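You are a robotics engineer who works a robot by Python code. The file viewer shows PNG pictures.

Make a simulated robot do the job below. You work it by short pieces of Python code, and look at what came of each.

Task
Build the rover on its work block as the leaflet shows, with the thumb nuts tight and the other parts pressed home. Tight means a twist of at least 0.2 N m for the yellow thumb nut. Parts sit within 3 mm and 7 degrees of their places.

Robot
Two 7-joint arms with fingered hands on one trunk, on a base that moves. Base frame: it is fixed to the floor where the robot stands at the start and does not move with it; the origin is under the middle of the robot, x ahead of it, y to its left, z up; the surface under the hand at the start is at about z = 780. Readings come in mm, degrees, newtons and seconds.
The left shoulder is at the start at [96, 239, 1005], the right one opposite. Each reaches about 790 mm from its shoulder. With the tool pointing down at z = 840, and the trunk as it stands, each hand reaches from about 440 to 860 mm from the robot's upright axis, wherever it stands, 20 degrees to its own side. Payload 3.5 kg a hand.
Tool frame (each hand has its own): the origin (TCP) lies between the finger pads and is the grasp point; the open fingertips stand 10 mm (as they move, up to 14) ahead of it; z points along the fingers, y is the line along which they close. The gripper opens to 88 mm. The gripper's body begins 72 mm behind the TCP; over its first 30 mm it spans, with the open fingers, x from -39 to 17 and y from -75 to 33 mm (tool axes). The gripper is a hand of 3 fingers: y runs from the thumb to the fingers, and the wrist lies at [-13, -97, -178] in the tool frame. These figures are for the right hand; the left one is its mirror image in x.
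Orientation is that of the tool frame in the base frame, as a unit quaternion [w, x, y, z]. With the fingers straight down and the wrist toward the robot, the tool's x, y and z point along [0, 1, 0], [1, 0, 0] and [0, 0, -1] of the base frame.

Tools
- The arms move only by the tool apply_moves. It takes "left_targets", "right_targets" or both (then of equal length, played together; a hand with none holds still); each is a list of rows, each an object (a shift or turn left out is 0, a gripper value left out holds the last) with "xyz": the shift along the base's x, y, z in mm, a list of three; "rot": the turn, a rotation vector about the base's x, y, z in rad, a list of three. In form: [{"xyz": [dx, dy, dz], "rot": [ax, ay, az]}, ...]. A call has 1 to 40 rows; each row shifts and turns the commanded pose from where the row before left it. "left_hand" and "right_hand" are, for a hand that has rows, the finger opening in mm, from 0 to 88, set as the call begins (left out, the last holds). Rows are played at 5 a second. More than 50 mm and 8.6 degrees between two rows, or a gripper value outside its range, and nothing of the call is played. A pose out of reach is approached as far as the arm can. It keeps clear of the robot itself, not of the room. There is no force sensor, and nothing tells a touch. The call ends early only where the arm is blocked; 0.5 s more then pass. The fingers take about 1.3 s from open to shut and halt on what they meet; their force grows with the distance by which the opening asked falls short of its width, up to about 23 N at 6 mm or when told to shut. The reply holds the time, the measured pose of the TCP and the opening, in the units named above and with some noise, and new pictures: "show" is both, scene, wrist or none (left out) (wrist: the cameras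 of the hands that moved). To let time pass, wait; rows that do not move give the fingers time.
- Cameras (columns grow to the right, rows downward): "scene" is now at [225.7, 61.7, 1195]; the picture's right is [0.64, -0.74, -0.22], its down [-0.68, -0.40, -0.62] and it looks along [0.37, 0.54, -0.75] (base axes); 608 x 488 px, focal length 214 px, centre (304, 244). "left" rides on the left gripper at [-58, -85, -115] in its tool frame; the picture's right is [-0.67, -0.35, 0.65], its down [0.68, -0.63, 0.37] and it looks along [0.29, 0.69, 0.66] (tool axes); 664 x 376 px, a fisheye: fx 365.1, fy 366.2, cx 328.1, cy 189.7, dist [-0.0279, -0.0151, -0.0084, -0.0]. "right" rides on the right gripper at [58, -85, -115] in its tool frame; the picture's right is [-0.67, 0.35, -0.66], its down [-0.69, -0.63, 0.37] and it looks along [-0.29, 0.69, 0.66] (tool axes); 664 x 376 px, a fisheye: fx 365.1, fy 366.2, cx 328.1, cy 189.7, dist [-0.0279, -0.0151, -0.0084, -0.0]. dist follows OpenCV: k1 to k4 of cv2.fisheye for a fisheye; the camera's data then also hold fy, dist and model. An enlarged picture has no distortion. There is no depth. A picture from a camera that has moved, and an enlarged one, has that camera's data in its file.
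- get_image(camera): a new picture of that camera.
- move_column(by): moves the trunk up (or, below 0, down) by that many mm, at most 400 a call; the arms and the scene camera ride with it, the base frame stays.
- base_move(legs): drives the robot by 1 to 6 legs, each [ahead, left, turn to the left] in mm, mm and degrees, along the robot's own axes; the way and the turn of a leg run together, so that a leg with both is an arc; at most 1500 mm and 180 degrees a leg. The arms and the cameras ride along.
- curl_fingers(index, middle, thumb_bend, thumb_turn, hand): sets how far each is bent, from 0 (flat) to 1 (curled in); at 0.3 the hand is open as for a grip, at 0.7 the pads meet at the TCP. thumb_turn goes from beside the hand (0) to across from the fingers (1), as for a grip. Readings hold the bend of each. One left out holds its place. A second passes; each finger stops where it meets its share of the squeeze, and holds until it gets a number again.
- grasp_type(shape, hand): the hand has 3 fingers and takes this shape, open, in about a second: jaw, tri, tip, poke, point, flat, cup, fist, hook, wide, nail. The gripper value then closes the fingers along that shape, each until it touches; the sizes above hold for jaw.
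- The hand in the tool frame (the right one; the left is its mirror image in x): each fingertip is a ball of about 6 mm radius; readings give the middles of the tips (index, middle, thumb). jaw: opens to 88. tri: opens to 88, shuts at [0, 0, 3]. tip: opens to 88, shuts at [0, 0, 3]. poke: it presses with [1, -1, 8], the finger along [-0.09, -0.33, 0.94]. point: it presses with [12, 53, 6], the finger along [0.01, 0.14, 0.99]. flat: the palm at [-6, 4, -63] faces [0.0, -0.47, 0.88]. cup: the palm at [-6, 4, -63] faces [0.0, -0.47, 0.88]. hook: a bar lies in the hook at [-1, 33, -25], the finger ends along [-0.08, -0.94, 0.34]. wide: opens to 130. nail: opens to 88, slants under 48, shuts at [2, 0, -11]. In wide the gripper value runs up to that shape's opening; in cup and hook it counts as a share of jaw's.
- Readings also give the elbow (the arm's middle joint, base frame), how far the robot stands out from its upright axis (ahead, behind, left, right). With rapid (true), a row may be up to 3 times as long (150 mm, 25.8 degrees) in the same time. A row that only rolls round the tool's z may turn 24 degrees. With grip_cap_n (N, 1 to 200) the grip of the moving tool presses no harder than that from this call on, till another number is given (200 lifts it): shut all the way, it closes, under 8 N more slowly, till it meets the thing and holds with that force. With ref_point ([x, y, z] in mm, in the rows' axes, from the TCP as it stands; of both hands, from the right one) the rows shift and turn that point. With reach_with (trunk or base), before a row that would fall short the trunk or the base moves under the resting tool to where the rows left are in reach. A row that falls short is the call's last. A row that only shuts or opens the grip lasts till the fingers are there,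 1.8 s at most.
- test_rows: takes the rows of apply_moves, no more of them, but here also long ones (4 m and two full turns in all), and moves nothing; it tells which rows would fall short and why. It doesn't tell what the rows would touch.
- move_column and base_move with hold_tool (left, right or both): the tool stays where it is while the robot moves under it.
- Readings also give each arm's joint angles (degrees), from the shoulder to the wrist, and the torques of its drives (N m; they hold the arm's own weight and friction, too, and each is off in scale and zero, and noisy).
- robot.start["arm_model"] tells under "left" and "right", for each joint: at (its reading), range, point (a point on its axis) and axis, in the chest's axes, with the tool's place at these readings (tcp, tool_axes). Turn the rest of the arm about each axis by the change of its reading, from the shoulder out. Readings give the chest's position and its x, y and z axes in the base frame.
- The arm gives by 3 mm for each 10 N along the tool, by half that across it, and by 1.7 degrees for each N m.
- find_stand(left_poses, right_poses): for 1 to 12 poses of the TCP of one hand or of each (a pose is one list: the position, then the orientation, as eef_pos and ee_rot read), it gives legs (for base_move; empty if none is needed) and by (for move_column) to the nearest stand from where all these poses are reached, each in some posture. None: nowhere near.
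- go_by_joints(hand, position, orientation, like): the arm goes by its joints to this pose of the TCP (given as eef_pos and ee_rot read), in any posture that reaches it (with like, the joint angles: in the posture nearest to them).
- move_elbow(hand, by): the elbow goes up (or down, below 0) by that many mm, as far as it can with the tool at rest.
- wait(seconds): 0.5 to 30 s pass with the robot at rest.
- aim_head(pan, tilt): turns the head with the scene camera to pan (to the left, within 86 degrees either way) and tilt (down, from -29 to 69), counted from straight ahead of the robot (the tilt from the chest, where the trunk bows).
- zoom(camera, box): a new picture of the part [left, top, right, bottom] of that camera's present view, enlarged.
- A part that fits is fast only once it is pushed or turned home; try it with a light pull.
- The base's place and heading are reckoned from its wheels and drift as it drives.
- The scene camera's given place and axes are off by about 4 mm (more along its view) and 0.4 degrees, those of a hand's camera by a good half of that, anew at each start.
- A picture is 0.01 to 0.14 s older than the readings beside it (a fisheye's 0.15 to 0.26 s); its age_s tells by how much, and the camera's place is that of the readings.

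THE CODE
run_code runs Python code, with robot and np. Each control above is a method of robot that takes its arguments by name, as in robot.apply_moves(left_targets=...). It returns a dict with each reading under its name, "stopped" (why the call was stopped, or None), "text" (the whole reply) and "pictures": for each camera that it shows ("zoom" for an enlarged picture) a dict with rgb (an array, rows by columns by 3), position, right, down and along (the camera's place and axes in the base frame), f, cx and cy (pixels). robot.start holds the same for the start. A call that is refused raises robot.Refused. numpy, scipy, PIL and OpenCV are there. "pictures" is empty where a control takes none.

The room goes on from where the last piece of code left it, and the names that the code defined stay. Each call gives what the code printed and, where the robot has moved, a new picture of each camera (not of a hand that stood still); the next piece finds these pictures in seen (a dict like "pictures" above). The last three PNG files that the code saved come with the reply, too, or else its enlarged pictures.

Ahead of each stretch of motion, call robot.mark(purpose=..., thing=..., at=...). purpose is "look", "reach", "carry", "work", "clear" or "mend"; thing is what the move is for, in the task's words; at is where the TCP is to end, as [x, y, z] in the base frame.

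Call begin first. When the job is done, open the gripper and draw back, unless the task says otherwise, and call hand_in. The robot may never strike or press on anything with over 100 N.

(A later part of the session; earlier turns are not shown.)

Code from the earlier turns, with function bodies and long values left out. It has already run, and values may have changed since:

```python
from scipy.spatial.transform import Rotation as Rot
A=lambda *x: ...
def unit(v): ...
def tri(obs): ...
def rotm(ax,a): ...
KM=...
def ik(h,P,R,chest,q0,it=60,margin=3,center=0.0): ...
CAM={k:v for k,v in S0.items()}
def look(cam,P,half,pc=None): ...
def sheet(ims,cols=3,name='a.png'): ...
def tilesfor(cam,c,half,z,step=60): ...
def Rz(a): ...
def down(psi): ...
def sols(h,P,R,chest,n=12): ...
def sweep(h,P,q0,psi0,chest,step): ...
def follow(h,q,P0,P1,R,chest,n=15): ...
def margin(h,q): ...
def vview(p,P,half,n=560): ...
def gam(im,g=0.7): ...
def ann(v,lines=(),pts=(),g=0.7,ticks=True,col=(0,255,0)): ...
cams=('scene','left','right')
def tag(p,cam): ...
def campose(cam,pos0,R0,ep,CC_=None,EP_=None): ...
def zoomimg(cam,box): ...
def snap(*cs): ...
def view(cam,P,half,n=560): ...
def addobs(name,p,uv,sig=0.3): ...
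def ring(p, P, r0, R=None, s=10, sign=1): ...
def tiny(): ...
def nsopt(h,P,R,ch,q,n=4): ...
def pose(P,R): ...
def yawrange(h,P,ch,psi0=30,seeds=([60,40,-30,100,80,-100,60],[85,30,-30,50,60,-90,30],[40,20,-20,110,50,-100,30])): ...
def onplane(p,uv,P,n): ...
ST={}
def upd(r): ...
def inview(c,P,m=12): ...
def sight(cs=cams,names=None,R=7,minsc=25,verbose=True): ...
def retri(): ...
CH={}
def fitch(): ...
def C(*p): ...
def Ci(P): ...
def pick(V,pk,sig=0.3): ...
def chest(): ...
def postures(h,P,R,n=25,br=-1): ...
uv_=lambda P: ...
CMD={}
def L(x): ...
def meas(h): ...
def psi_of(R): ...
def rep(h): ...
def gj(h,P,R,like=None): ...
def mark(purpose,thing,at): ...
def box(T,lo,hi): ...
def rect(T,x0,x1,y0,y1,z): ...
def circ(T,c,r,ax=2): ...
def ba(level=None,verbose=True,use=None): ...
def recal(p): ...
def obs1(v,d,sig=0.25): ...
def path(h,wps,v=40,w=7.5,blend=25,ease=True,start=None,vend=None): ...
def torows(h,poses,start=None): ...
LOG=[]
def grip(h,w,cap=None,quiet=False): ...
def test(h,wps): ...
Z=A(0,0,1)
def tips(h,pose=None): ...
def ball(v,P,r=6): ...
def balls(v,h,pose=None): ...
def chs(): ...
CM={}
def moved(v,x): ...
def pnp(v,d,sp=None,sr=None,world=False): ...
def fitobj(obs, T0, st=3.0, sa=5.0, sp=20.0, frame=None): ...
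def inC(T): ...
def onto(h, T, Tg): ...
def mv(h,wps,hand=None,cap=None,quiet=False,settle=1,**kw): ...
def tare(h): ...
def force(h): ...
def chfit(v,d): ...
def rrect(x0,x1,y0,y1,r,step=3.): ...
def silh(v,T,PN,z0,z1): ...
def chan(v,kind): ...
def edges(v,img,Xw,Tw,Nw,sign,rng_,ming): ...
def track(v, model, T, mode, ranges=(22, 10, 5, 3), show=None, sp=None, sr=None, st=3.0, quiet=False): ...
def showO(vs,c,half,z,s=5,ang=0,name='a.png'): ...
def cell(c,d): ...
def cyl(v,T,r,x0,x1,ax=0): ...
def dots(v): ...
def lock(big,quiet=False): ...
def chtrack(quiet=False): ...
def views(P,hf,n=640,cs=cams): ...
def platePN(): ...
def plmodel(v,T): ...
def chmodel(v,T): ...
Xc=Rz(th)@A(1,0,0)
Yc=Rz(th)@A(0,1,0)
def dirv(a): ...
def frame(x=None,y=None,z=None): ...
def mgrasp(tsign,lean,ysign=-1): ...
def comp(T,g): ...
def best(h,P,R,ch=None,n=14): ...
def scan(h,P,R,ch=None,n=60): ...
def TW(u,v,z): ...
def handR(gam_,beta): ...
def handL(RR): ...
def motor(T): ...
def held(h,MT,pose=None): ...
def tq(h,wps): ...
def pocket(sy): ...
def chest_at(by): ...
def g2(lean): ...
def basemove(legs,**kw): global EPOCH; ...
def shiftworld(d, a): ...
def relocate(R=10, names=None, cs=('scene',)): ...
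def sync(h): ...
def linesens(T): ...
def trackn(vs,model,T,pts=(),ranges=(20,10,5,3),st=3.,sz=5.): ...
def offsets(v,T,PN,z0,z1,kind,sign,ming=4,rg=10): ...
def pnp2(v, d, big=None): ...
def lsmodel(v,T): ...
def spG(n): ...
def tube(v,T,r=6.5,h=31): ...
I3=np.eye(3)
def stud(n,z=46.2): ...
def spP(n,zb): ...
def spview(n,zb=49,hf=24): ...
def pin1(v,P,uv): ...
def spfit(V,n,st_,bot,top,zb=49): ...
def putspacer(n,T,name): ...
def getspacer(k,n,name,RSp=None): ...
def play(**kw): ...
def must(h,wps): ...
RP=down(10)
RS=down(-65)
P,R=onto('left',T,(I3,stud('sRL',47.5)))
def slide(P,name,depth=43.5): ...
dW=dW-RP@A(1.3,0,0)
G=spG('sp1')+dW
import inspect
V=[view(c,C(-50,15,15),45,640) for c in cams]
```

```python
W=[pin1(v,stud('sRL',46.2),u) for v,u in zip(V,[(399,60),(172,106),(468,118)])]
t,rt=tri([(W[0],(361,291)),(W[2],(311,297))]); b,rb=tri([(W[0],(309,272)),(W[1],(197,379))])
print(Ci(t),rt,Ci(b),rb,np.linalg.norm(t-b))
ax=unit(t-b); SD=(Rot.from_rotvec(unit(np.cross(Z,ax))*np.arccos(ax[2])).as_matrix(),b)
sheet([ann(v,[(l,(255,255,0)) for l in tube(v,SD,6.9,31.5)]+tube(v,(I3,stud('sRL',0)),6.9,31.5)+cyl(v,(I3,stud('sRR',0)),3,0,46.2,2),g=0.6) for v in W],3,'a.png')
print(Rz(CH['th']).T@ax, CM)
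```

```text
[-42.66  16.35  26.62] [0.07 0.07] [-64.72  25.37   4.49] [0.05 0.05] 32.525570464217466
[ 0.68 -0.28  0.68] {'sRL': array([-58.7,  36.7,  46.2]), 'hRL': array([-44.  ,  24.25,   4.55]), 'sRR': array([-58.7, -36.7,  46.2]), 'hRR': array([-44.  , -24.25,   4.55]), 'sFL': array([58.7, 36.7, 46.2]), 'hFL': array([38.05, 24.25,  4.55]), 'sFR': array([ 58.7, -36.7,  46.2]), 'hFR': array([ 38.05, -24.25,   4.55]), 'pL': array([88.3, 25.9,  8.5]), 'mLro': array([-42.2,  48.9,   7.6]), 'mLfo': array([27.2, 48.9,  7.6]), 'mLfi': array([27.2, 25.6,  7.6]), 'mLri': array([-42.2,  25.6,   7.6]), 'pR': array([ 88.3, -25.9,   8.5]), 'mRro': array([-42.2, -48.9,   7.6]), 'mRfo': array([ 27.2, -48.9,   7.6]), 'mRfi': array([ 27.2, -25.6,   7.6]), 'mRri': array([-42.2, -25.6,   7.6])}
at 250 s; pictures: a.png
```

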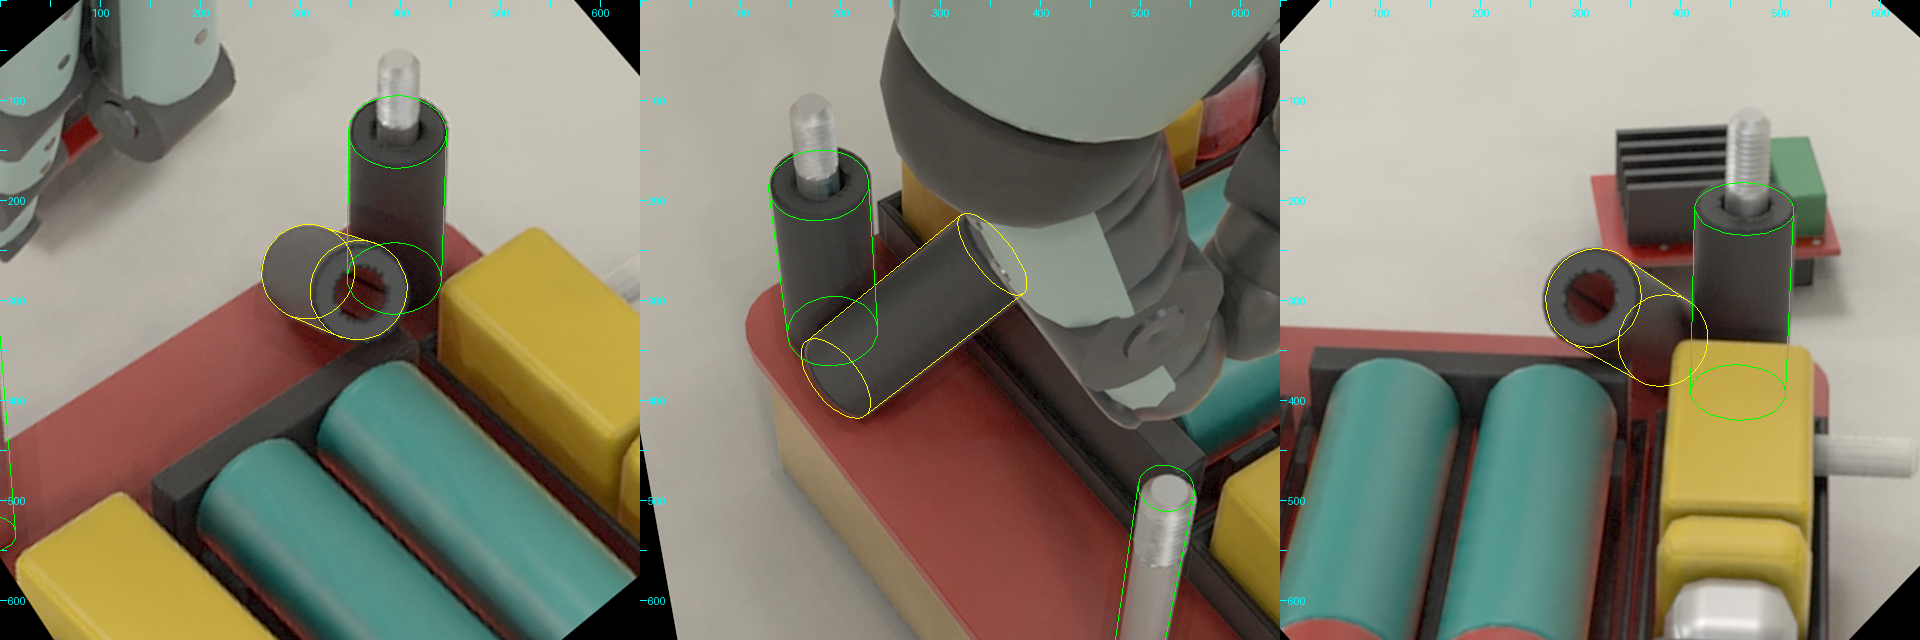

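```python
for nm,o in dict(mri=[(0,(447,283)),(2,(397,343))],mro=[(0,(535,229)),(2,(528,346))],wallL=[(0,(405,333)),(2,(347,361))],wallR=[(0,(153,477)),(2,(32,348))]).items():
    X,r=tri([(W[i],u) for i,u in o]); print(nm,Ci(X),r)
seenk=set()
for r in LOG:
    for h in ('left','right'):
        k=(h,r.get(h+'_shape'),round(r.get(h+'_gripper_width',0)/2))
        if k not in seenk and k[1] in('tri','jaw') and k[2]<22: seenk.add(k); print(k[:2],r[h+'_gripper_width'],r[h+'_fingertips'],r.get(h+'_bend'))
print(ST['right_shape'],ST['right_fingertips'],ST['left_fingertips'])
G=SD[1]+23*SD[0][:,2]
for h,ps in (('right',177),('right',160),('left',-183),('left',-165)):
    try: print(h,ps,best(h,G,down(ps)))
    except Exception as e: print(h,ps,e)
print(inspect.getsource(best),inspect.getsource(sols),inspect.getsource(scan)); tiny()
```

```text
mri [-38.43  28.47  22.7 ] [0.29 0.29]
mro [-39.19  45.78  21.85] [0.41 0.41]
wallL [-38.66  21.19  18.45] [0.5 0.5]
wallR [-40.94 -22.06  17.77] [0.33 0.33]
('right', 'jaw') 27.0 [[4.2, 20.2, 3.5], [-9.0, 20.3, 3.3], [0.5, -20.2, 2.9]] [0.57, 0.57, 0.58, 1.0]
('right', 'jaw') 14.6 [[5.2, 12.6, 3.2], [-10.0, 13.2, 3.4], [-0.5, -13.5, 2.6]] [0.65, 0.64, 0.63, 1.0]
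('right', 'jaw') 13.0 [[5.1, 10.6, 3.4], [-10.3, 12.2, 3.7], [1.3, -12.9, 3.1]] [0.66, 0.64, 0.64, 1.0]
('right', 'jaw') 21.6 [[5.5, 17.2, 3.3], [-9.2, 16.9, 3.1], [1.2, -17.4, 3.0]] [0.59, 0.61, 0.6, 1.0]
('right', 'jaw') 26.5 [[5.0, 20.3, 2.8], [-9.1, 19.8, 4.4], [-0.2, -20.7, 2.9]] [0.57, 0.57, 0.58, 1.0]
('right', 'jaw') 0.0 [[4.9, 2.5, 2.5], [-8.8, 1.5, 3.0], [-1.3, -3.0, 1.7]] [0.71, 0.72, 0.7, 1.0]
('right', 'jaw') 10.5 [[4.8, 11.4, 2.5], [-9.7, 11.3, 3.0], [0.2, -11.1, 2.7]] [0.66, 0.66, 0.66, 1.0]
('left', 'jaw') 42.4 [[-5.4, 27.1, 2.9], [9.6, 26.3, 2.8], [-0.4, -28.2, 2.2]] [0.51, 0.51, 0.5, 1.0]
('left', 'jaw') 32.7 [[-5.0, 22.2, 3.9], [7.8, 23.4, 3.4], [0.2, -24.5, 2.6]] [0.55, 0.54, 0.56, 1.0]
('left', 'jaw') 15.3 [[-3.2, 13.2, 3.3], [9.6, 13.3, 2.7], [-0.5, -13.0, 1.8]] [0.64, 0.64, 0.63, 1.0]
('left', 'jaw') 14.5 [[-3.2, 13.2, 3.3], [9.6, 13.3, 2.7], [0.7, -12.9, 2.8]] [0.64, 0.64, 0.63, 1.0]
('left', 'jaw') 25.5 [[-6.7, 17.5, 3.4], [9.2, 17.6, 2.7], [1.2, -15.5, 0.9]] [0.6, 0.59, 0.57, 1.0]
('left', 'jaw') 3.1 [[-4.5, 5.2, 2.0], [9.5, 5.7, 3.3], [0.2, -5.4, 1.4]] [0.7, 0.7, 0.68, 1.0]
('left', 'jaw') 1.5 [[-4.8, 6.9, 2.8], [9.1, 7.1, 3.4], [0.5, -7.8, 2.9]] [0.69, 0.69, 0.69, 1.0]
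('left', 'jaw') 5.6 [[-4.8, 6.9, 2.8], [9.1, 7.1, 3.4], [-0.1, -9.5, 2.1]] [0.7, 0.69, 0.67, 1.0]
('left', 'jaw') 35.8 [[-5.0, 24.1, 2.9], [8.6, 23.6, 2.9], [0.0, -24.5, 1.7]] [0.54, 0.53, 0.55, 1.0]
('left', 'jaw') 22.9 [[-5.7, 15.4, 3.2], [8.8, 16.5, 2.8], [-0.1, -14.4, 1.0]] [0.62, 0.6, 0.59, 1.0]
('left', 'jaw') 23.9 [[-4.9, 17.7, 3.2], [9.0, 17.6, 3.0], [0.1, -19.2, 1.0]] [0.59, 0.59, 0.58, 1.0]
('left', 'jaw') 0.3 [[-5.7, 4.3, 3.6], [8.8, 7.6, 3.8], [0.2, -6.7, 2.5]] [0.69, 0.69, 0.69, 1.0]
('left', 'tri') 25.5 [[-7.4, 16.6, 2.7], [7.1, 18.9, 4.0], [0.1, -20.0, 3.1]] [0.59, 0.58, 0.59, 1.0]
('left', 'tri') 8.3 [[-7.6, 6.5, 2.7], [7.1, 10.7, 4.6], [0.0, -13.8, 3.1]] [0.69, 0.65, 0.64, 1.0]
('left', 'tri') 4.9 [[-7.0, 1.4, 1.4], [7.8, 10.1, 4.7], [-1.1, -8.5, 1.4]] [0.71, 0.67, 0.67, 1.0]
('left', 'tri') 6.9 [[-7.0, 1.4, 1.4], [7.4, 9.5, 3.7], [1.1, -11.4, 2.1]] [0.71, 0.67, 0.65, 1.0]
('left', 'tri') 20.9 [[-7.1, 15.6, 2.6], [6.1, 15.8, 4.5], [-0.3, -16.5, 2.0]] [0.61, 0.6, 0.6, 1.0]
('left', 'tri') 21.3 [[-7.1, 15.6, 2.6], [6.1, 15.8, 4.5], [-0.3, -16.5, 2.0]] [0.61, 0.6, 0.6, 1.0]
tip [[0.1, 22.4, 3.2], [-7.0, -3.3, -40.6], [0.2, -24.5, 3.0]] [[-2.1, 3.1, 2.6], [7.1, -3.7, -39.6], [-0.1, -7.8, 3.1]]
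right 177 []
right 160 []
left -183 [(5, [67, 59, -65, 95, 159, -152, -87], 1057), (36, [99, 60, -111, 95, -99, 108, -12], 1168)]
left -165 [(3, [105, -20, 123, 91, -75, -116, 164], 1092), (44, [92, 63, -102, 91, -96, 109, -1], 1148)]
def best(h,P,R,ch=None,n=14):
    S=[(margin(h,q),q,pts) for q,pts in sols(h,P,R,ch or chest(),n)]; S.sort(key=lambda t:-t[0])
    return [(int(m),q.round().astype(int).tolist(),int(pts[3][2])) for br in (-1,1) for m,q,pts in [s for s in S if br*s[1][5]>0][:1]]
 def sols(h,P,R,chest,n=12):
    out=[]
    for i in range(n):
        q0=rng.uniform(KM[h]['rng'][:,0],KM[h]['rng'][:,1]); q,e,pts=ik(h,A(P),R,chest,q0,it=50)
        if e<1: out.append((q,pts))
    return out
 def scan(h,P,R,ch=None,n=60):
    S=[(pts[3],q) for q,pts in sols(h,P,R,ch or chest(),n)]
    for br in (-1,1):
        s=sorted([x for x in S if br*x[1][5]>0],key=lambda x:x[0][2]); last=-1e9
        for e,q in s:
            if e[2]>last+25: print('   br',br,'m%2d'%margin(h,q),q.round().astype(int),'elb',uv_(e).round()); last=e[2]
at 250 s; pictures: a.png
```

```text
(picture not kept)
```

```python
ev=dirv(110); eu=dirv(20)
th=CH['th']; aa=dirv(th-22.3); ss=dirv(th+67.7)
def Rg(tilt,phi,dpsi=0):
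    R=down(th+67.7+180+dpsi); R=rotm(R[:,1]*0+ss,tilt)@R if False else R
    R=Rot.from_rotvec(np.radians(tilt)*np.cross(Z,aa)).as_matrix()@R   # hand leans toward the front
    R=Rot.from_rotvec(np.radians(phi)*np.cross(Z,-ss)).as_matrix()@R  # hand leans toward the fingers' side
    return R
print(uv_(G),uv_(stud('sRR')))
for dv in (0,100,150,200,250):
    print(dv,[best('right',G-dv*ev,Rg(t_,p_))[:1] for t_,p_ in ((0,0),(15,10),(25,15))])
tiny()
```

```text
[507.08 536.94 831.16] [451.57 547.55 857.22]
0 [[], [], [(4, [93, -18, -65, 31, 117, -77, -87], 1055)]]
100 [[], [(24, [88, 2, -71, 58, 126, -86, -71], 1047)], [(33, [98, 10, -91, 72, 130, -57, -83], 1102)]]
150 [[(17, [80, -6, -47, 44, 128, -123, -55], 1013)], [(18, [64, -4, -36, 71, 105, -124, -54], 945)], [(25, [105, 19, -102, 83, 139, -45, -92], 1146)]]
200 [[(16, [67, -4, -30, 59, 127, -148, -36], 961)], [(16, [103, 23, -101, 82, 147, -59, -88], 1143)], [(3, [126, 15, -132, 91, -161, -30, -145], 1238)]]
250 [[(3, [61, 2, -29, 70, 140, -160, -23], 939)], [(6, [50, 0, -23, 89, 123, -158, -34], 894)], [(26, [46, 6, -27, 98, 109, -138, -54], 882)]]
at 250 s; pictures: a.png
```

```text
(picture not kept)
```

```python
def dbox(P,lo,hi,r=0):
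    q=np.maximum(A(lo)+r-P,P-A(hi)+r); return np.linalg.norm(np.maximum(q,0),axis=-1)+np.minimum(q.max(-1),0)-r
def dcyl(P,c,r,z1):
    q=np.stack([np.linalg.norm(P[...,:2]-A(c),axis=-1)-r,P[...,2]-z1],-1); return np.linalg.norm(np.maximum(q,0),axis=-1)+np.minimum(q.max(-1),0)
def obst(P):
    return dict(plate=P[...,2],wall=dbox(P,(-41.5,-22.5,-9),(40,22.5,18.4)),cells=dbox(P,(-38,-20,-9),(30,20,21),3),mot=dbox(P,(-39.4,27.8,-9),(25,46.5,23),1.5),
      sp=dcyl(P,(-58.7,36.7),6.9,31.5),st=dcyl(P,(-58.7,36.7),2.9,46.2),rr=dcyl(P,(-58.7,-36.7),2.9,46.2),
      fl=dcyl(P,(58.7,36.7),6.9,46.2),fr=dcyl(P,(58.7,-36.7),6.9,46.2))
def handpts(w,xs=(7,-7)):
    s=np.linspace(0,45,16); out=[]
    out.append((A(0,-(w/2+6.3),3)+s[:,None]*A(0,-.42,-.91),np.interp(s,(0,20,45),(6,8,13))))
    for x in xs: out.append((A(x,w/2+5.7,3)+s[:,None]*A(0,.77,-.64),np.interp(s,(0,20,45),(6,7,9))))
    return out
def gpose(L,t_,p_,d_=0):
    R=Rg(t_,p_,d_); G=SD[1]+L*SD[0][:,2]; return G-R@A(0,.4,3),R
Q=Rz(CH['th'])
def clear(P,R,ws=(18,12)):
    res={}
    for w in ws:
        for i,(X,r) in enumerate(handpts(w)):
            for k,d in obst((X@R.T+P-CH['o'])@Q).items(): res[(i>0,k)]=min(res.get((i>0,k),99),(d-r).min())
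    return res
out=[]
for L in (19,21,22,23,24,25,26):
    for t_ in (0,10,20,30):
        for p_ in (0,5,10,15,20):
            P,R=gpose(L,t_,p_); r=clear(P,R); k=sorted(r,key=r.get)[:3]; out.append((round(r[k[0]],1),L,t_,p_,round(np.degrees(np.arcsin(R[:,1]@SD[0][:,2]))),[(kk,round(r[kk],1)) for kk in k]))
out.sort(key=lambda x:-x[0])
for o in out[:25]: print(str(o).replace('np.float64',''))
tiny()
```

```text
((-1.6), 19, 0, 0, 0, [((True, 'rr'), (-1.6)), ((False, 'mot'), (-0.9)), ((False, 'sp'), (-0.6))])
((-2.6), 21, 0, 0, 0, [((True, 'rr'), (-2.6)), ((False, 'mot'), (-1.8)), ((True, 'wall'), (0.8))])
((-2.8), 19, 0, 5, -3, [((True, 'rr'), (-2.8)), ((False, 'sp'), (-0.8)), ((False, 'mot'), (-0.3))])
((-2.9), 22, 0, 0, 0, [((True, 'rr'), (-2.9)), ((False, 'mot'), (-2.3)), ((True, 'wall'), (0.2))])
((-3.1), 23, 0, 0, 0, [((True, 'rr'), (-3.1)), ((False, 'mot'), (-2.8)), ((True, 'wall'), (-0.3))])
((-3.2), 24, 0, 0, 0, [((False, 'mot'), (-3.2)), ((True, 'rr'), (-3.1)), ((True, 'wall'), (-0.7))])
((-3.5), 19, 0, 10, -7, [((True, 'rr'), (-3.5)), ((False, 'sp'), (-1.1)), ((False, 'mot'), (0.1))])
((-3.6), 25, 0, 0, 0, [((False, 'mot'), (-3.6)), ((True, 'rr'), (-3.0)), ((True, 'wall'), (-0.9))])
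((-3.7), 19, 0, 15, -10, [((True, 'rr'), (-3.7)), ((False, 'sp'), (-1.3)), ((False, 'mot'), (0.7))])
((-3.7), 19, 0, 20, -13, [((True, 'rr'), (-3.7)), ((False, 'sp'), (-1.1)), ((False, 'st'), (0.8))])
((-4.1), 21, 0, 5, -3, [((True, 'rr'), (-4.1)), ((False, 'mot'), (-1.4)), ((False, 'sp'), (0.6))])
((-4.1), 24, 20, 0, 0, [((False, 'mot'), (-4.1)), ((True, 'rr'), (-4.0)), ((True, 'wall'), (-0.9))])
((-4.2), 25, 20, 0, 0, [((False, 'mot'), (-4.2)), ((True, 'rr'), (-3.5)), ((True, 'wall'), (-1.5))])
((-4.2), 26, 0, 0, 0, [((False, 'mot'), (-4.2)), ((True, 'rr'), (-2.7)), ((True, 'wall'), (-0.9))])
((-4.2), 26, 10, 0, 0, [((True, 'rr'), (-4.2)), ((False, 'mot'), (-4.2)), ((True, 'wall'), (-1.7))])
((-4.2), 26, 20, 0, 0, [((False, 'mot'), (-4.2)), ((True, 'rr'), (-3.0)), ((True, 'wall'), (-2.0))])
((-4.2), 26, 20, 5, -3, [((True, 'rr'), (-4.2)), ((False, 'mot'), (-3.7)), ((True, 'wall'), (-2.3))])
((-4.3), 19, 30, 0, 0, [((False, 'mot'), (-4.3)), ((True, 'rr'), (-3.8)), ((False, 'sp'), (-0.2))])
((-4.3), 23, 30, 0, 0, [((False, 'mot'), (-4.3)), ((True, 'rr'), (-4.0)), ((True, 'wall'), (0.1))])
((-4.4), 21, 30, 0, 0, [((False, 'mot'), (-4.4)), ((True, 'rr'), (-3.6)), ((False, 'sp'), (1.2))])
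((-4.4), 23, 20, 0, 0, [((True, 'rr'), (-4.4)), ((False, 'mot'), (-3.7)), ((True, 'wall'), (-0.2))])
((-4.4), 26, 30, 0, 0, [((False, 'mot'), (-4.4)), ((True, 'rr'), (-3.3)), ((True, 'wall'), (-1.7))])
((-4.5), 22, 30, 0, 0, [((False, 'mot'), (-4.5)), ((True, 'rr'), (-3.8)), ((True, 'wall'), (0.7))])
((-4.5), 24, 30, 0, 0, [((False, 'mot'), (-4.5)), ((True, 'rr'), (-3.9)), ((True, 'wall'), (-0.5))])
((-4.6), 25, 30, 0, 0, [((False, 'mot'), (-4.6)), ((True, 'rr'), (-3.7)), ((True, 'wall'), (-1.1))])
at 250 s; pictures: a.png
```

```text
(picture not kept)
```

```python
def tgrid(v,h,xs=0):
    P,R=CMD[h]; L=[]
    for y in range(-60,61,10): L.append(([P+R@A(xs,y,z) for z in (10,-90)],(0,255,0) if y else (255,255,0)))
    for z in range(-90,11,10): L.append(([P+R@A(xs,y,z) for y in (-60,60)],(0,255,0) if z else (255,255,0)))
    return L
ims=[]
for c,h in (('scene','left'),('scene','right'),('left','right')):
    P,R=CMD[h]; v=view(c,P+R@A(0,0,-40),75,640); ims.append(ann(v,tgrid(v,h),g=0.6)); print(R.T@v['along'])
sheet(ims,3)
```

```text
[ 0.45 -0.55  0.7 ]
[-0.72  0.11  0.69]
[-0.48 -0.88  0.07]
at 250 s; pictures: a.png
```

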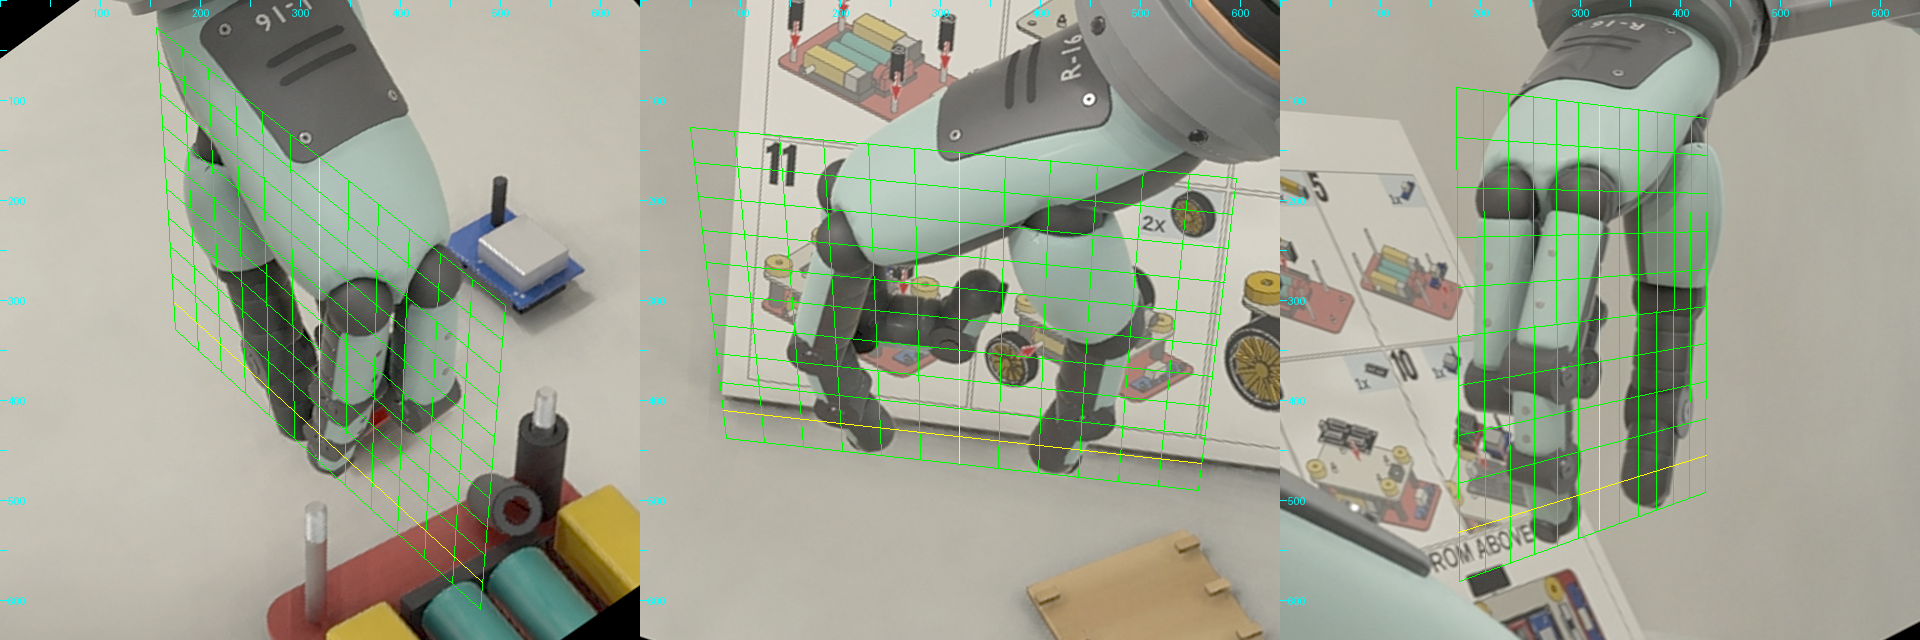

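```python
def poly(pts,rs,n=5):
    pts=A(pts); t=np.linspace(0,len(pts)-1,n*(len(pts)-1)+1); k=np.arange(len(pts))
    return np.stack([np.interp(t,k,pts[:,i]) for i in range(3)],-1),np.interp(t,k,rs)
def handpts(w,xs=(7,-7)):
    k=(w-18)/2
    out=[poly([(0,-15.3-k,3),(0,-25-.9*k,-11),(0,-28-.5*k,-36),(0,-25,-70)],(6,7,8.5,14))]
    for x in xs: out.append(poly([(x,14.7+k,3),(x*1.15,24+.85*k,-5),(x*1.35,32+.55*k,-24),(x*1.6,28,-62)],(6,6.5,7.5,8)))
    return out
axs=SD[0][:,2]; nn=np.cross(axs,ss); nn=nn*np.sign(nn[2])
def gpose(L,t_,p_,side=1,up=0):
    c=np.cos(np.radians(p_))*ss+np.sin(np.radians(p_))*nn; y=-side*c
    z0=unit(-Z+y*(y@Z)); e=np.cross(y,z0); e=e*np.sign(e@-aa)
    z=np.cos(np.radians(t_))*z0+np.sin(np.radians(t_))*e; R=frame(y=y,z=z)
    G=SD[1]+L*axs+up*unit(nn-c*(c@nn)); return G-R@A(0,.4,3),R
def clear(P,R,ws,xs):
    res={}
    for w in ws:
        for i,(X,r) in enumerate(handpts(w,xs)):
            for k,d in obst((X@R.T+P-CH['o'])@Q).items(): res[('tf'[i>0],k)]=min(res.get(('tf'[i>0],k),99),(d-r).min())
    return res
for side,xs,ws,ups in ((1,(7,-7),(16,12),(0,2)),(1,(0,),(17,14),(0,)),(-1,(0,),(17,14),(0,))):
    out=[]
    for L in (17,19,21,23,25,27):
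      for up in ups:
        for t_ in (-20,-10,0,10,20,30):
            for p_ in (0,10,20,30,40):
                P,R=gpose(L,t_,p_,side,up); r=clear(P,R,ws,xs); k=sorted(r,key=r.get)[:3]; out.append((round(r[k[0]],1),L,t_,p_,up,round(np.degrees(np.arccos(-R[:,2]@axs))),[(kk,round(r[kk],1)) for kk in k]))
    out.sort(key=lambda x:-x[0]); print(side,xs)
    for o in out[:8]: print(str(o).replace('np.float64',''))
tiny()
```

```text
1 (7, -7)
((0.1), 27, -10, 10, 2, 57, [(('t', 'mot'), (0.1)), (('f', 'wall'), (0.3)), (('t', 'sp'), (1.3))])
((0.0), 27, -20, 10, 2, 67, [(('t', 'st'), (0.0)), (('t', 'sp'), (0.1)), (('t', 'mot'), (0.1))])
((-0.2), 21, 0, 0, 2, 47, [(('t', 'sp'), (-0.2)), (('t', 'mot'), (-0.0)), (('f', 'wall'), (2.3))])
((-0.3), 25, -10, 10, 2, 57, [(('t', 'sp'), (-0.3)), (('f', 'wall'), (-0.1)), (('t', 'mot'), (0.6))])
((-0.6), 23, -10, 0, 2, 57, [(('t', 'mot'), (-0.6)), (('t', 'sp'), (0.5)), (('f', 'wall'), (2.1))])
((-0.7), 21, 10, 10, 0, 37, [(('f', 'wall'), (-0.7)), (('t', 'sp'), (-0.4)), (('t', 'mot'), (0.4))])
((-0.7), 21, 10, 0, 2, 37, [(('t', 'mot'), (-0.7)), (('t', 'sp'), (-0.1)), (('f', 'wall'), (2.2))])
((-0.7), 23, -20, 0, 2, 67, [(('t', 'sp'), (-0.7)), (('t', 'mot'), (-0.6)), (('t', 'st'), (2.6))])
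1 (0,)
((0.7), 25, 10, 20, 0, 35, [(('t', 'sp'), (0.7)), (('t', 'mot'), (1.1)), (('f', 'wall'), (2.0))])
((0.7), 25, 20, 20, 0, 25, [(('t', 'sp'), (0.7)), (('t', 'mot'), (1.1)), (('f', 'wall'), (1.6))])
((0.6), 25, 30, 20, 0, 15, [(('f', 'wall'), (0.6)), (('t', 'sp'), (0.7)), (('t', 'mot'), (1.1))])
((0.6), 27, -10, 20, 0, 55, [(('t', 'mot'), (0.6)), (('t', 'sp'), (0.8)), (('f', 'wall'), (0.8))])
((0.6), 27, 0, 20, 0, 45, [(('t', 'mot'), (0.6)), (('f', 'wall'), (0.8)), (('t', 'sp'), (1.7))])
((0.6), 27, 10, 20, 0, 35, [(('t', 'mot'), (0.6)), (('f', 'wall'), (0.8)), (('t', 'sp'), (2.2))])
((0.6), 27, 20, 20, 0, 25, [(('t', 'mot'), (0.6)), (('f', 'wall'), (0.7)), (('t', 'sp'), (2.2))])
((0.2), 25, 0, 20, 0, 45, [(('t', 'sp'), (0.2)), (('t', 'mot'), (1.1)), (('f', 'wall'), (2.0))])
-1 (0,)
((0.9), 25, 10, 20, 0, 35, [(('f', 'sp'), (0.9)), (('f', 'mot'), (1.1)), (('t', 'wall'), (2.1))])
((0.9), 25, 20, 20, 0, 25, [(('f', 'sp'), (0.9)), (('f', 'mot'), (1.1)), (('t', 'wall'), (1.6))])
((0.6), 25, 30, 20, 0, 15, [(('t', 'wall'), (0.6)), (('f', 'sp'), (0.9)), (('f', 'mot'), (1.0))])
((0.6), 27, -10, 20, 0, 55, [(('f', 'mot'), (0.6)), (('f', 'sp'), (0.9)), (('t', 'wall'), (0.9))])
((0.6), 27, 0, 20, 0, 45, [(('f', 'mot'), (0.6)), (('t', 'wall'), (0.9)), (('f', 'sp'), (1.7))])
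((0.6), 27, 10, 20, 0, 35, [(('f', 'mot'), (0.6)), (('t', 'wall'), (0.9)), (('f', 'sp'), (2.3))])
((0.6), 27, 20, 20, 0, 25, [(('f', 'mot'), (0.6)), (('t', 'wall'), (0.8)), (('f', 'sp'), (2.4))])
((0.3), 25, 0, 20, 0, 45, [(('f', 'sp'), (0.3)), (('f', 'mot'), (1.1)), (('t', 'wall'), (2.2))])
at 250 s; pictures: a.png
```

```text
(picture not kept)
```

```python
from scipy.optimize import differential_evolution
def gp2(x):
    L,t_,p_,up,dl=x; P,R=gpose(L,t_,p_,1,up); G=P+R@A(0,.4,3)
    c=-R[:,1]; k=unit(np.cross(c,axs)); R=Rot.from_rotvec(k*np.radians(dl)).as_matrix()@R
    return G-R@A(0,.4,3),R
def cost(x):
    P,R=gp2(x); r=A(list(clear(P,R,(16,12.5),(5,-9)).values())); return np.log(np.exp(-3*r).sum())/3
for dlm in (0.1,10,18):
  for tmin in (0,15):
    s=differential_evolution(cost,[(17,28),(tmin,40),(-10,35),(-.5,.5),(-dlm,dlm)],maxiter=25,popsize=10,seed=1,polish=False)
    P,R=gp2(s.x); r=clear(P,R,(16,12.5),(5,-9)); k=sorted(r,key=r.get)[:4]
    print(s.x.round(1),str([(kk,round(r[kk],1)) for kk in k]).replace('np.float64',''),'skew',np.degrees(np.arccos(-R[:,2]@axs)).round(),'z',Q.T@R[:,2],'psi',np.degrees(np.arctan2(R[1,1],R[0,1])).round())
tiny()
```

```text
[22.5  4.   9.8  0.5  0.1] [(('t', 'sp'), (0.4)), (('t', 'mot'), (0.5)), (('f', 'wall'), (0.6)), (('f', 'cells'), (4.1))] skew 43.0 z [-0.03  0.14 -0.99] psi -177.0
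[22.6 15.1 11.   0.5  0.1] [(('t', 'mot'), (0.2)), (('t', 'sp'), (0.3)), (('f', 'wall'), (0.4)), (('f', 'cells'), (3.9))] skew 32.0 z [-0.22  0.2  -0.96] psi -176.0
[22.4 15.7 17.2  0.5 10. ] [(('t', 'sp'), (0.9)), (('t', 'mot'), (0.9)), (('f', 'wall'), (1.1)), (('f', 'cells'), (4.4))] skew 32.0 z [-0.19  0.39 -0.9 ] psi -179.0
[22.3 15.  16.8  0.5 10. ] [(('t', 'mot'), (0.9)), (('t', 'sp'), (0.9)), (('f', 'wall'), (1.1)), (('f', 'cells'), (4.6))] skew 32.0 z [-0.18  0.39 -0.9 ] psi -179.0
[22.  13.7 21.1  0.5 17.9] [(('t', 'mot'), (1.5)), (('t', 'sp'), (1.5)), (('f', 'wall'), (1.8)), (('f', 'rr'), (2.3))] skew 36.0 z [-0.14  0.52 -0.84] psi 177.0
[21.8 15.  20.2  0.5 17.8] [(('t', 'mot'), (1.3)), (('t', 'sp'), (1.5)), (('f', 'wall'), (2.1)), (('f', 'rr'), (2.4))] skew 35.0 z [-0.16  0.52 -0.84] psi 177.0
at 250 s; pictures: a.png
```

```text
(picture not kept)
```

```python
XG=A(22.2,15,19,.3,14); PG,RG=gp2(XG); print(Ci(PG),Q.T@RG, str({k:round(v,1) for k,v in clear(PG,RG,(16,12.5),(5,-9)).items() if v<6}).replace('np.float64',''))
print(tq('right',[(PG+70*Z,RG),PG]))
for dv in (0,60,120): print(dv,best('right',PG-dv*ev,RG,n=40),best('right',PG+70*Z-dv*ev,RG,n=40))
print(ST['right_joint angles'],ST['left_joint angles'],KM['right']['rng'])
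for d in (Z,-RG[:,2],unit(Z-RG[:,2]),unit(Z-.2*Q[:,1])):
    print(Q.T@d,[round(min(clear(PG+d*s,RG,(17,),(5,-9)).values()),1) for s in (0,2,4,6,8,12,16,24,32)])
tiny()
```

```text
[-49.24  18.16  22.57] [[ 0.93 -0.31 -0.17]
 [-0.21 -0.86  0.46]
 [-0.29 -0.4  -0.87]] {('t', 'wall'): (5.1), ('t', 'mot'): (0.9), ('t', 'sp'): (1.4), ('t', 'st'): (5.4), ('f', 'wall'): (1.3), ('f', 'cells'): (4.8), ('f', 'rr'): (4.2)}
Traceback (most recent call last):
  File "code109", line 2, in <module>
    print(tq('right',[(PG+70*Z,RG),PG]))
          ~~^^^^^^^^^^^^^^^^^^^^^^^^^^^
  File "code61", line 6, in tq
    t=robot.test_rows(**{h+'_targets':torows(h,ps)})['text']; return ' '.join(l for l in t.split('\n') if 'fingertips' not in l)[:150]
                                      ~~~~~~^^^^^^
  File "code26", line 87, in torows
    rows.append({'xyz':L(P-P0),'rot':L(rv(R@R0.T))}); P0,R0=P,R
                       ~^^^^^^
TypeError: 'int' object is not callable
at 250 s; pictures: none, as the robot has not moved
```

```python
L=lambda x:[float(v) for v in x]
import dis,types
def gl(co):
    s={i.argval for i in dis.get_instructions(co) if i.opname=='LOAD_GLOBAL'}
    for c_ in co.co_consts:
        if isinstance(c_,types.CodeType): s|=gl(c_)
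    return s
def used():
    U={}
    for n_,f_ in list(globals().items()):
        if isinstance(f_,types.FunctionType):
            for g_ in gl(f_.__code__): U.setdefault(g_,[]).append(n_)
    return U
U_=used(); print({k:v[:4] for k,v in U_.items() if k in 'L Q W out t b k s r d ev eu aa ss nn SD Rg poly clear cost obst dbox dcyl handpts X o ax rt rb nm h ps dv up side xs ws ups P R G V th ims c v fn'.split()})
print(tq('right',[(PG+70*Z,RG),PG]))
for dv in (0,60,120): print(dv,best('right',PG-dv*ev,RG,n=40),best('right',PG+70*Z-dv*ev,RG,n=40))
print(ST['right_joint angles'],ST['left_joint angles'],KM['right']['rng'])
for d in (Z,-RG[:,2],unit(Z-RG[:,2]),unit(Z+.2*Q[:,1])):
    print(Q.T@d,[round(float(min(clear(PG+d*s,RG,(17,),(5,-9)).values())),1) for s in (0,2,4,6,8,12,16,24,32)])
tiny()
```

```text
{'L': ['gj', 'mark', 'torows'], 'aa': ['Rg', 'gpose'], 'th': ['Rg'], 'ss': ['Rg', 'gpose'], 'dcyl': ['obst'], 'dbox': ['obst'], 'poly': ['handpts'], 'SD': ['gpose'], 'nn': ['gpose'], 'obst': ['clear'], 'Q': ['clear'], 'handpts': ['clear'], 'clear': ['cost']}
right hand would fall short: row 1, 2 (row 1: the arm would meet the robot's body; short by 25.0 mm and 7.0 degrees; no clear posture reaches the last
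0 [] [(5, [115, -17, -89, 30, 148, -79, -82], 1135), (5, [119, -18, -100, 31, -62, 76, 52], 1146)]
60 [(5, [134, -18, -142, 56, -144, -50, -123], 1194), (19, [106, -3, -95, 57, -81, 64, 67], 1118)] [(23, [104, 0, -77, 61, 126, -80, -67], 1123), (22, [103, 0, -76, 61, -102, 81, 67], 1119)]
120 [(28, [81, 5, -65, 75, 105, -92, -61], 1018), (32, [104, 10, -95, 75, -86, 60, 74], 1128)] [(34, [98, 12, -75, 79, 121, -83, -61], 1111), (36, [106, 13, -84, 79, -92, 72, 74], 1149)]
[80.1, 32.1, -53.6, 88.4, 114.5, -82.6, -2.2] [22.4, 93.8, -23.3, 121.1, 137.4, -65.5, -43.4] [[ -66.  170.]
 [ -23.  147.]
 [-147.  147.]
 [   2.  144.]
 [-164.  164.]
 [-164.  164.]
 [-172.  172.]]
[0. 0. 1.] [0.9, 1.4, 1.4, 1.4, 1.7, 3.7, 5.4, 5.9, 10.3]
[ 0.17 -0.46  0.87] [0.9, 1.7, 1.3, 1.0, 0.8, 1.8, 2.4, 3.3, 5.9]
[ 0.09 -0.24  0.97] [0.9, 1.7, 1.7, 1.5, 1.7, 3.3, 5.5, 6.1, 10.1]
[0.   0.2  0.98] [0.9, 1.3, 1.2, 1.1, 1.3, 3.2, 4.7, 5.1, 9.4]
at 250 s; pictures: scene, a.png
```

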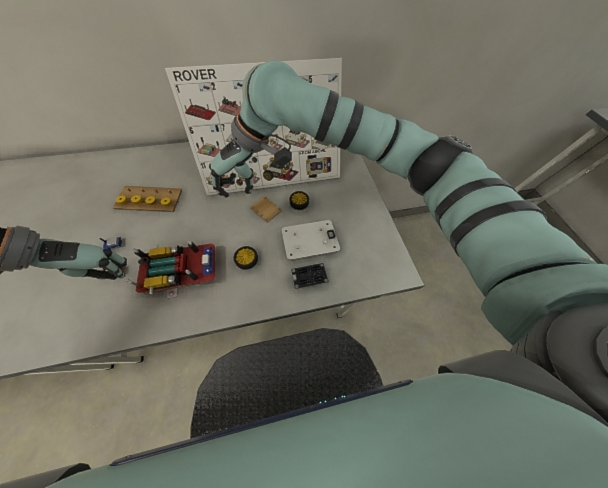

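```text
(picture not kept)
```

```python
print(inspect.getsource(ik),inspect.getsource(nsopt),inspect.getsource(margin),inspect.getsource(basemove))
def rollrange(h,P,off,psi0,q0):
    out=[]
    for sg in (-1,1):
        q=A(q0); ps=psi0
        while abs(ps-psi0)<260:
            q2,e,pts=ik(h,P-off,down(ps+sg*10),chest(),q,it=40)
            if e>1 or margin(h,q2)<4: break
            q=q2; ps+=sg*10
        out.append(ps)
    return out
for dv in (120,160,200,240):
  for du in (0,-60):
    off=dv*ev+du*eu; print(dv,du,best('right',PG-off,RG,n=40)[:1])
    for h,p0 in (('left',-60),('right',100)):
        rr=[]
        for n_ in ('sRL','sRR','sFL','sFR'):
            bb=[x for x in best(h,stud(n_,42)-off,down(p0),n=25) if x[1][5]<0]
            rr.append(rollrange(h,stud(n_,42),off,p0,bb[0][1]) if bb else None)
        print('   ',h,rr)
tiny()
```

```text
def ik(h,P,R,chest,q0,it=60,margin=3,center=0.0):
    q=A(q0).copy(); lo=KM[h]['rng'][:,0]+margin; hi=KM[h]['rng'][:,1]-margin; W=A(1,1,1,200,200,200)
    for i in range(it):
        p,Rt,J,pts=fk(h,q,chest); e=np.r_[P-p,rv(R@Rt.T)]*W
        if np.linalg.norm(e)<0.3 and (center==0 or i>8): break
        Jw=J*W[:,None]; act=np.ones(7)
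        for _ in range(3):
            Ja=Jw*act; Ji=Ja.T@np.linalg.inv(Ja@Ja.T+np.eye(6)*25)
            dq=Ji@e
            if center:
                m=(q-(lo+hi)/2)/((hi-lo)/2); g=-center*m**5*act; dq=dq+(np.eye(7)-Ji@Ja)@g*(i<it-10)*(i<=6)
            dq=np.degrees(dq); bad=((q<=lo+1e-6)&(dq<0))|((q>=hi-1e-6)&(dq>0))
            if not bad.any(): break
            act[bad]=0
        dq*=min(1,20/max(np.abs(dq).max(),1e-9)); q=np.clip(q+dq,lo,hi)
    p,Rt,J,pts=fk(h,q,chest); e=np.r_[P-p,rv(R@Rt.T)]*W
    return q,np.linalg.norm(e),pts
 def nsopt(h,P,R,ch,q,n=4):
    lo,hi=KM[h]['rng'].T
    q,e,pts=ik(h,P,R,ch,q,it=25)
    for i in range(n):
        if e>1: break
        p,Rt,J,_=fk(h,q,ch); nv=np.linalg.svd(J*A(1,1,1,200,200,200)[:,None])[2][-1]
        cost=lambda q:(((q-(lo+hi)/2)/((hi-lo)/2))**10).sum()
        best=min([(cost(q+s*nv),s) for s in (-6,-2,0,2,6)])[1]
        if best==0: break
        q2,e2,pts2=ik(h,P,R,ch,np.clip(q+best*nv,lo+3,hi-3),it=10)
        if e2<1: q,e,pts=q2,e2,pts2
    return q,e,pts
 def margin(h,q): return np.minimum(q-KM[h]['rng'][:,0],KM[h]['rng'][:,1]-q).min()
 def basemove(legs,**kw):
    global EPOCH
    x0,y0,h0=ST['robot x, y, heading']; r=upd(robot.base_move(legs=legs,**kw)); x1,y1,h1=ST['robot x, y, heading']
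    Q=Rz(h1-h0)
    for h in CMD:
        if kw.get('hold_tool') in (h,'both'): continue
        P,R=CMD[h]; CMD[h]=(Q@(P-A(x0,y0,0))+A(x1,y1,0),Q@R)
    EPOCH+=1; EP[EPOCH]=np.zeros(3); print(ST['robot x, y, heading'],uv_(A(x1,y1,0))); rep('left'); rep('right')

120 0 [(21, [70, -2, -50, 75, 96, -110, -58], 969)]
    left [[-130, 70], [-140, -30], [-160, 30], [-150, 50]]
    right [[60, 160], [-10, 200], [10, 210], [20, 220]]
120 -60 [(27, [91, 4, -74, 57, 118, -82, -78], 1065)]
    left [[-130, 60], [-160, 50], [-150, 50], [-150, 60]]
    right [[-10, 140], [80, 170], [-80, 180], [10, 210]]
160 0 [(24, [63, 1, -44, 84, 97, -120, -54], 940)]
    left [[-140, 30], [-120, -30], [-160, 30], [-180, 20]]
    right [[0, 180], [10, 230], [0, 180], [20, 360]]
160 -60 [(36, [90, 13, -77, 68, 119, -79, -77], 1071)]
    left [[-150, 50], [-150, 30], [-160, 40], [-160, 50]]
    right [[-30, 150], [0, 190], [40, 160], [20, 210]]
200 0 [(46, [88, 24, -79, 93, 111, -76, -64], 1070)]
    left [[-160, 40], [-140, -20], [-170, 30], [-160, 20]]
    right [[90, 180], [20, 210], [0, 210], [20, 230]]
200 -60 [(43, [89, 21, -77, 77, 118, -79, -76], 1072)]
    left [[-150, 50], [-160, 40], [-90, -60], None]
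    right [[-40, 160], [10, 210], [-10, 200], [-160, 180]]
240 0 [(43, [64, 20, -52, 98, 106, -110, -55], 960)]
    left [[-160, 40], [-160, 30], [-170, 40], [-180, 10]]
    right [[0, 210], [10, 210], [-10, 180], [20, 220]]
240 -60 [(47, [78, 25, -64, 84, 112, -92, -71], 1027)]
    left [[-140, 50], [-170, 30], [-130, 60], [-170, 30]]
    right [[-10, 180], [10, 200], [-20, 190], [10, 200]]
at 250 s; pictures: a.png
```

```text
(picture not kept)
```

```python
SDc=(Q.T@SD[0],Ci(SD[1])); PGc=Ci(PG); RGc=Q.T@RG
mark('mend','dropped spacer',PG+60*Z)
basemove([[-30,190,0]])
upd(robot.wait(seconds=0.5)); snap(); relocate(); chtrack(); sync('left'); sync('right')
Q=Rz(CH['th']); th=CH['th']; SD=(Q@SDc[0],C(*SDc[1])); PG=C(*PGc); RG=Q@RGc
V=[view(c,C(-50,15,15),55,640) for c in ('scene','left')]
sheet([ann(v,[(l,(255,255,0)) for l in tube(v,SD,6.9,31.5)]+tube(v,(I3,stud('sRL',0)),6.9,31.5)+cyl(v,(I3,stud('sRR',0)),3,0,46.2,2),g=0.6) for v in V],2,'a.png')
print(Ci(CMD['right'][0]),Ci(CMD['left'][0]),tq('right',[(PG+70*Z,RG),PG]))
```

```text
[-103.6, 436.4, 19.7] [ 51.91 445.52   0.  ]
left t 252.6 at [143.  838.7 885.8] err [-4.42 -3.18  0.78] rot [0.09 0.14 0.27] w 0.0 q [ 23  94 -23 121 137 -66 -43] elb [-164.  982. 1133.] trunk -198.0
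right t 252.6 at [344.  647.4 936.1] err [-4.03 -1.73  0.08] rot [-0.18  0.32  0.21] w 34.5 q [ 80  32 -54  88 114 -83  -2] elb [ 349.  282. 1058.] trunk -198.0
drift [-1.14  1.36  0.24] 11 [0.2 0.1 0.4 0.3 0.3 0.4 0.4 0.5 0.9 1.  0.5]
chassis shift [ 0.24  1.11 -0.  ] -0.08 84
sync left [-4.41 -3.44  0.61] read [0.09 0.05 0.17]
sync right [-4.41 -1.98  0.35] read [ 0.38  0.06 -0.17]
[ -1.6   57.44 125.35] [-248.03  -69.51   74.61] every row is in reach
at 264 s; pictures: scene, right, left, a.png
```

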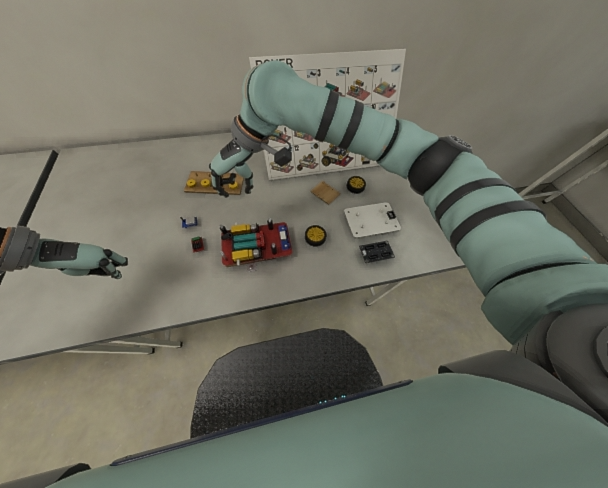

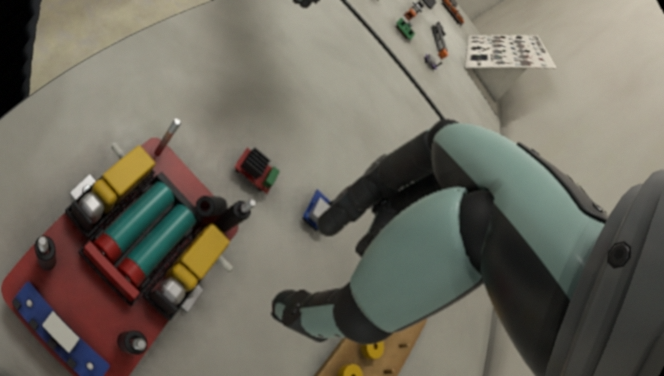

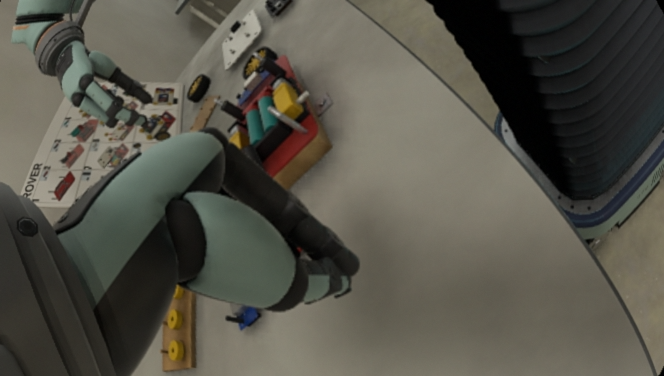

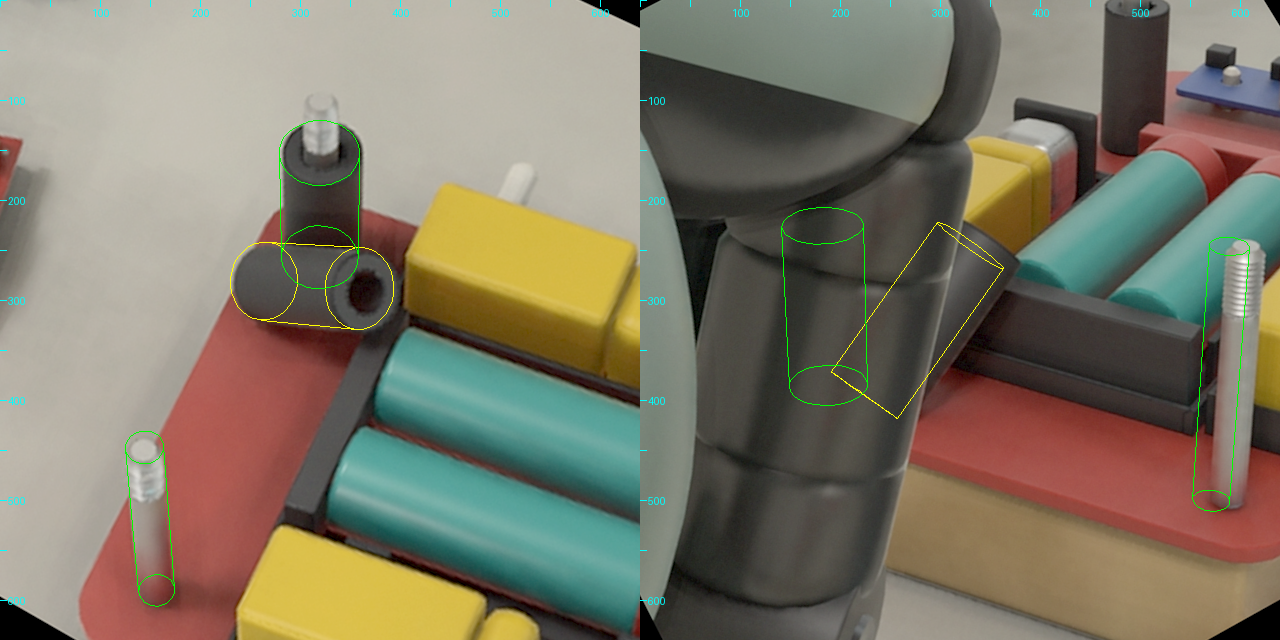

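```python
OBSL=(C(-179,37,75),down(th+25))
must('left',[OBSL]); must('right',[(PG+62*Z,RG),PG+26*Z])
mark('mend','dropped spacer',PG+26*Z)
upd(robot.grasp_type(shape='jaw',hand='right'))
pr=path('right',[(PG+62*Z,RG),PG+26*Z],vend=6); pl=path('left',[OBSL])
n_=max(len(pr),len(pl))+2; pad=lambda p,n:p+[p[-1]]*(n-len(p))
play(left=pad(pl,n_),right=pad(pr,n_),rh=17,cap=8)
snap(); print(ST['right_fingertips'])
V=[view(c,C(-48,20,30),48,640) for c in cams]
sheet([ann(v,[(l,(255,255,0)) for l in tube(v,SD,6.9,31.5)]+tube(v,(I3,stud('sRL',0)),6.9,31.5)+[(l,(255,0,255)) for l in balls(v,'right')],g=0.6) for v in V],3,'a.png')
```

```text
left t 271.0 at [266.1 807.3 885.9] err [-0.15 -0.78 -0.12] rot [-0.13  0.32  0.05] w 0.0 q [ 48  74 -39 112 113 -68  -6] elb [ -66.  982. 1063.] trunk -198.0
right t 271.0 at [291.7 679.1 859.5] err [ 0.79 -0.2  -0.09] rot [-0.42  0.07 -0.06] w 15.3 q [  78   17  -59   85  111 -100  -60] elb [ 320.  348. 1023.] trunk -198.0
[[5.7, 14.3, 3.6], [-9.2, 13.6, 2.8], [-0.9, -15.1, 3.5]]
at 273 s; pictures: scene, right, left, a.png
```

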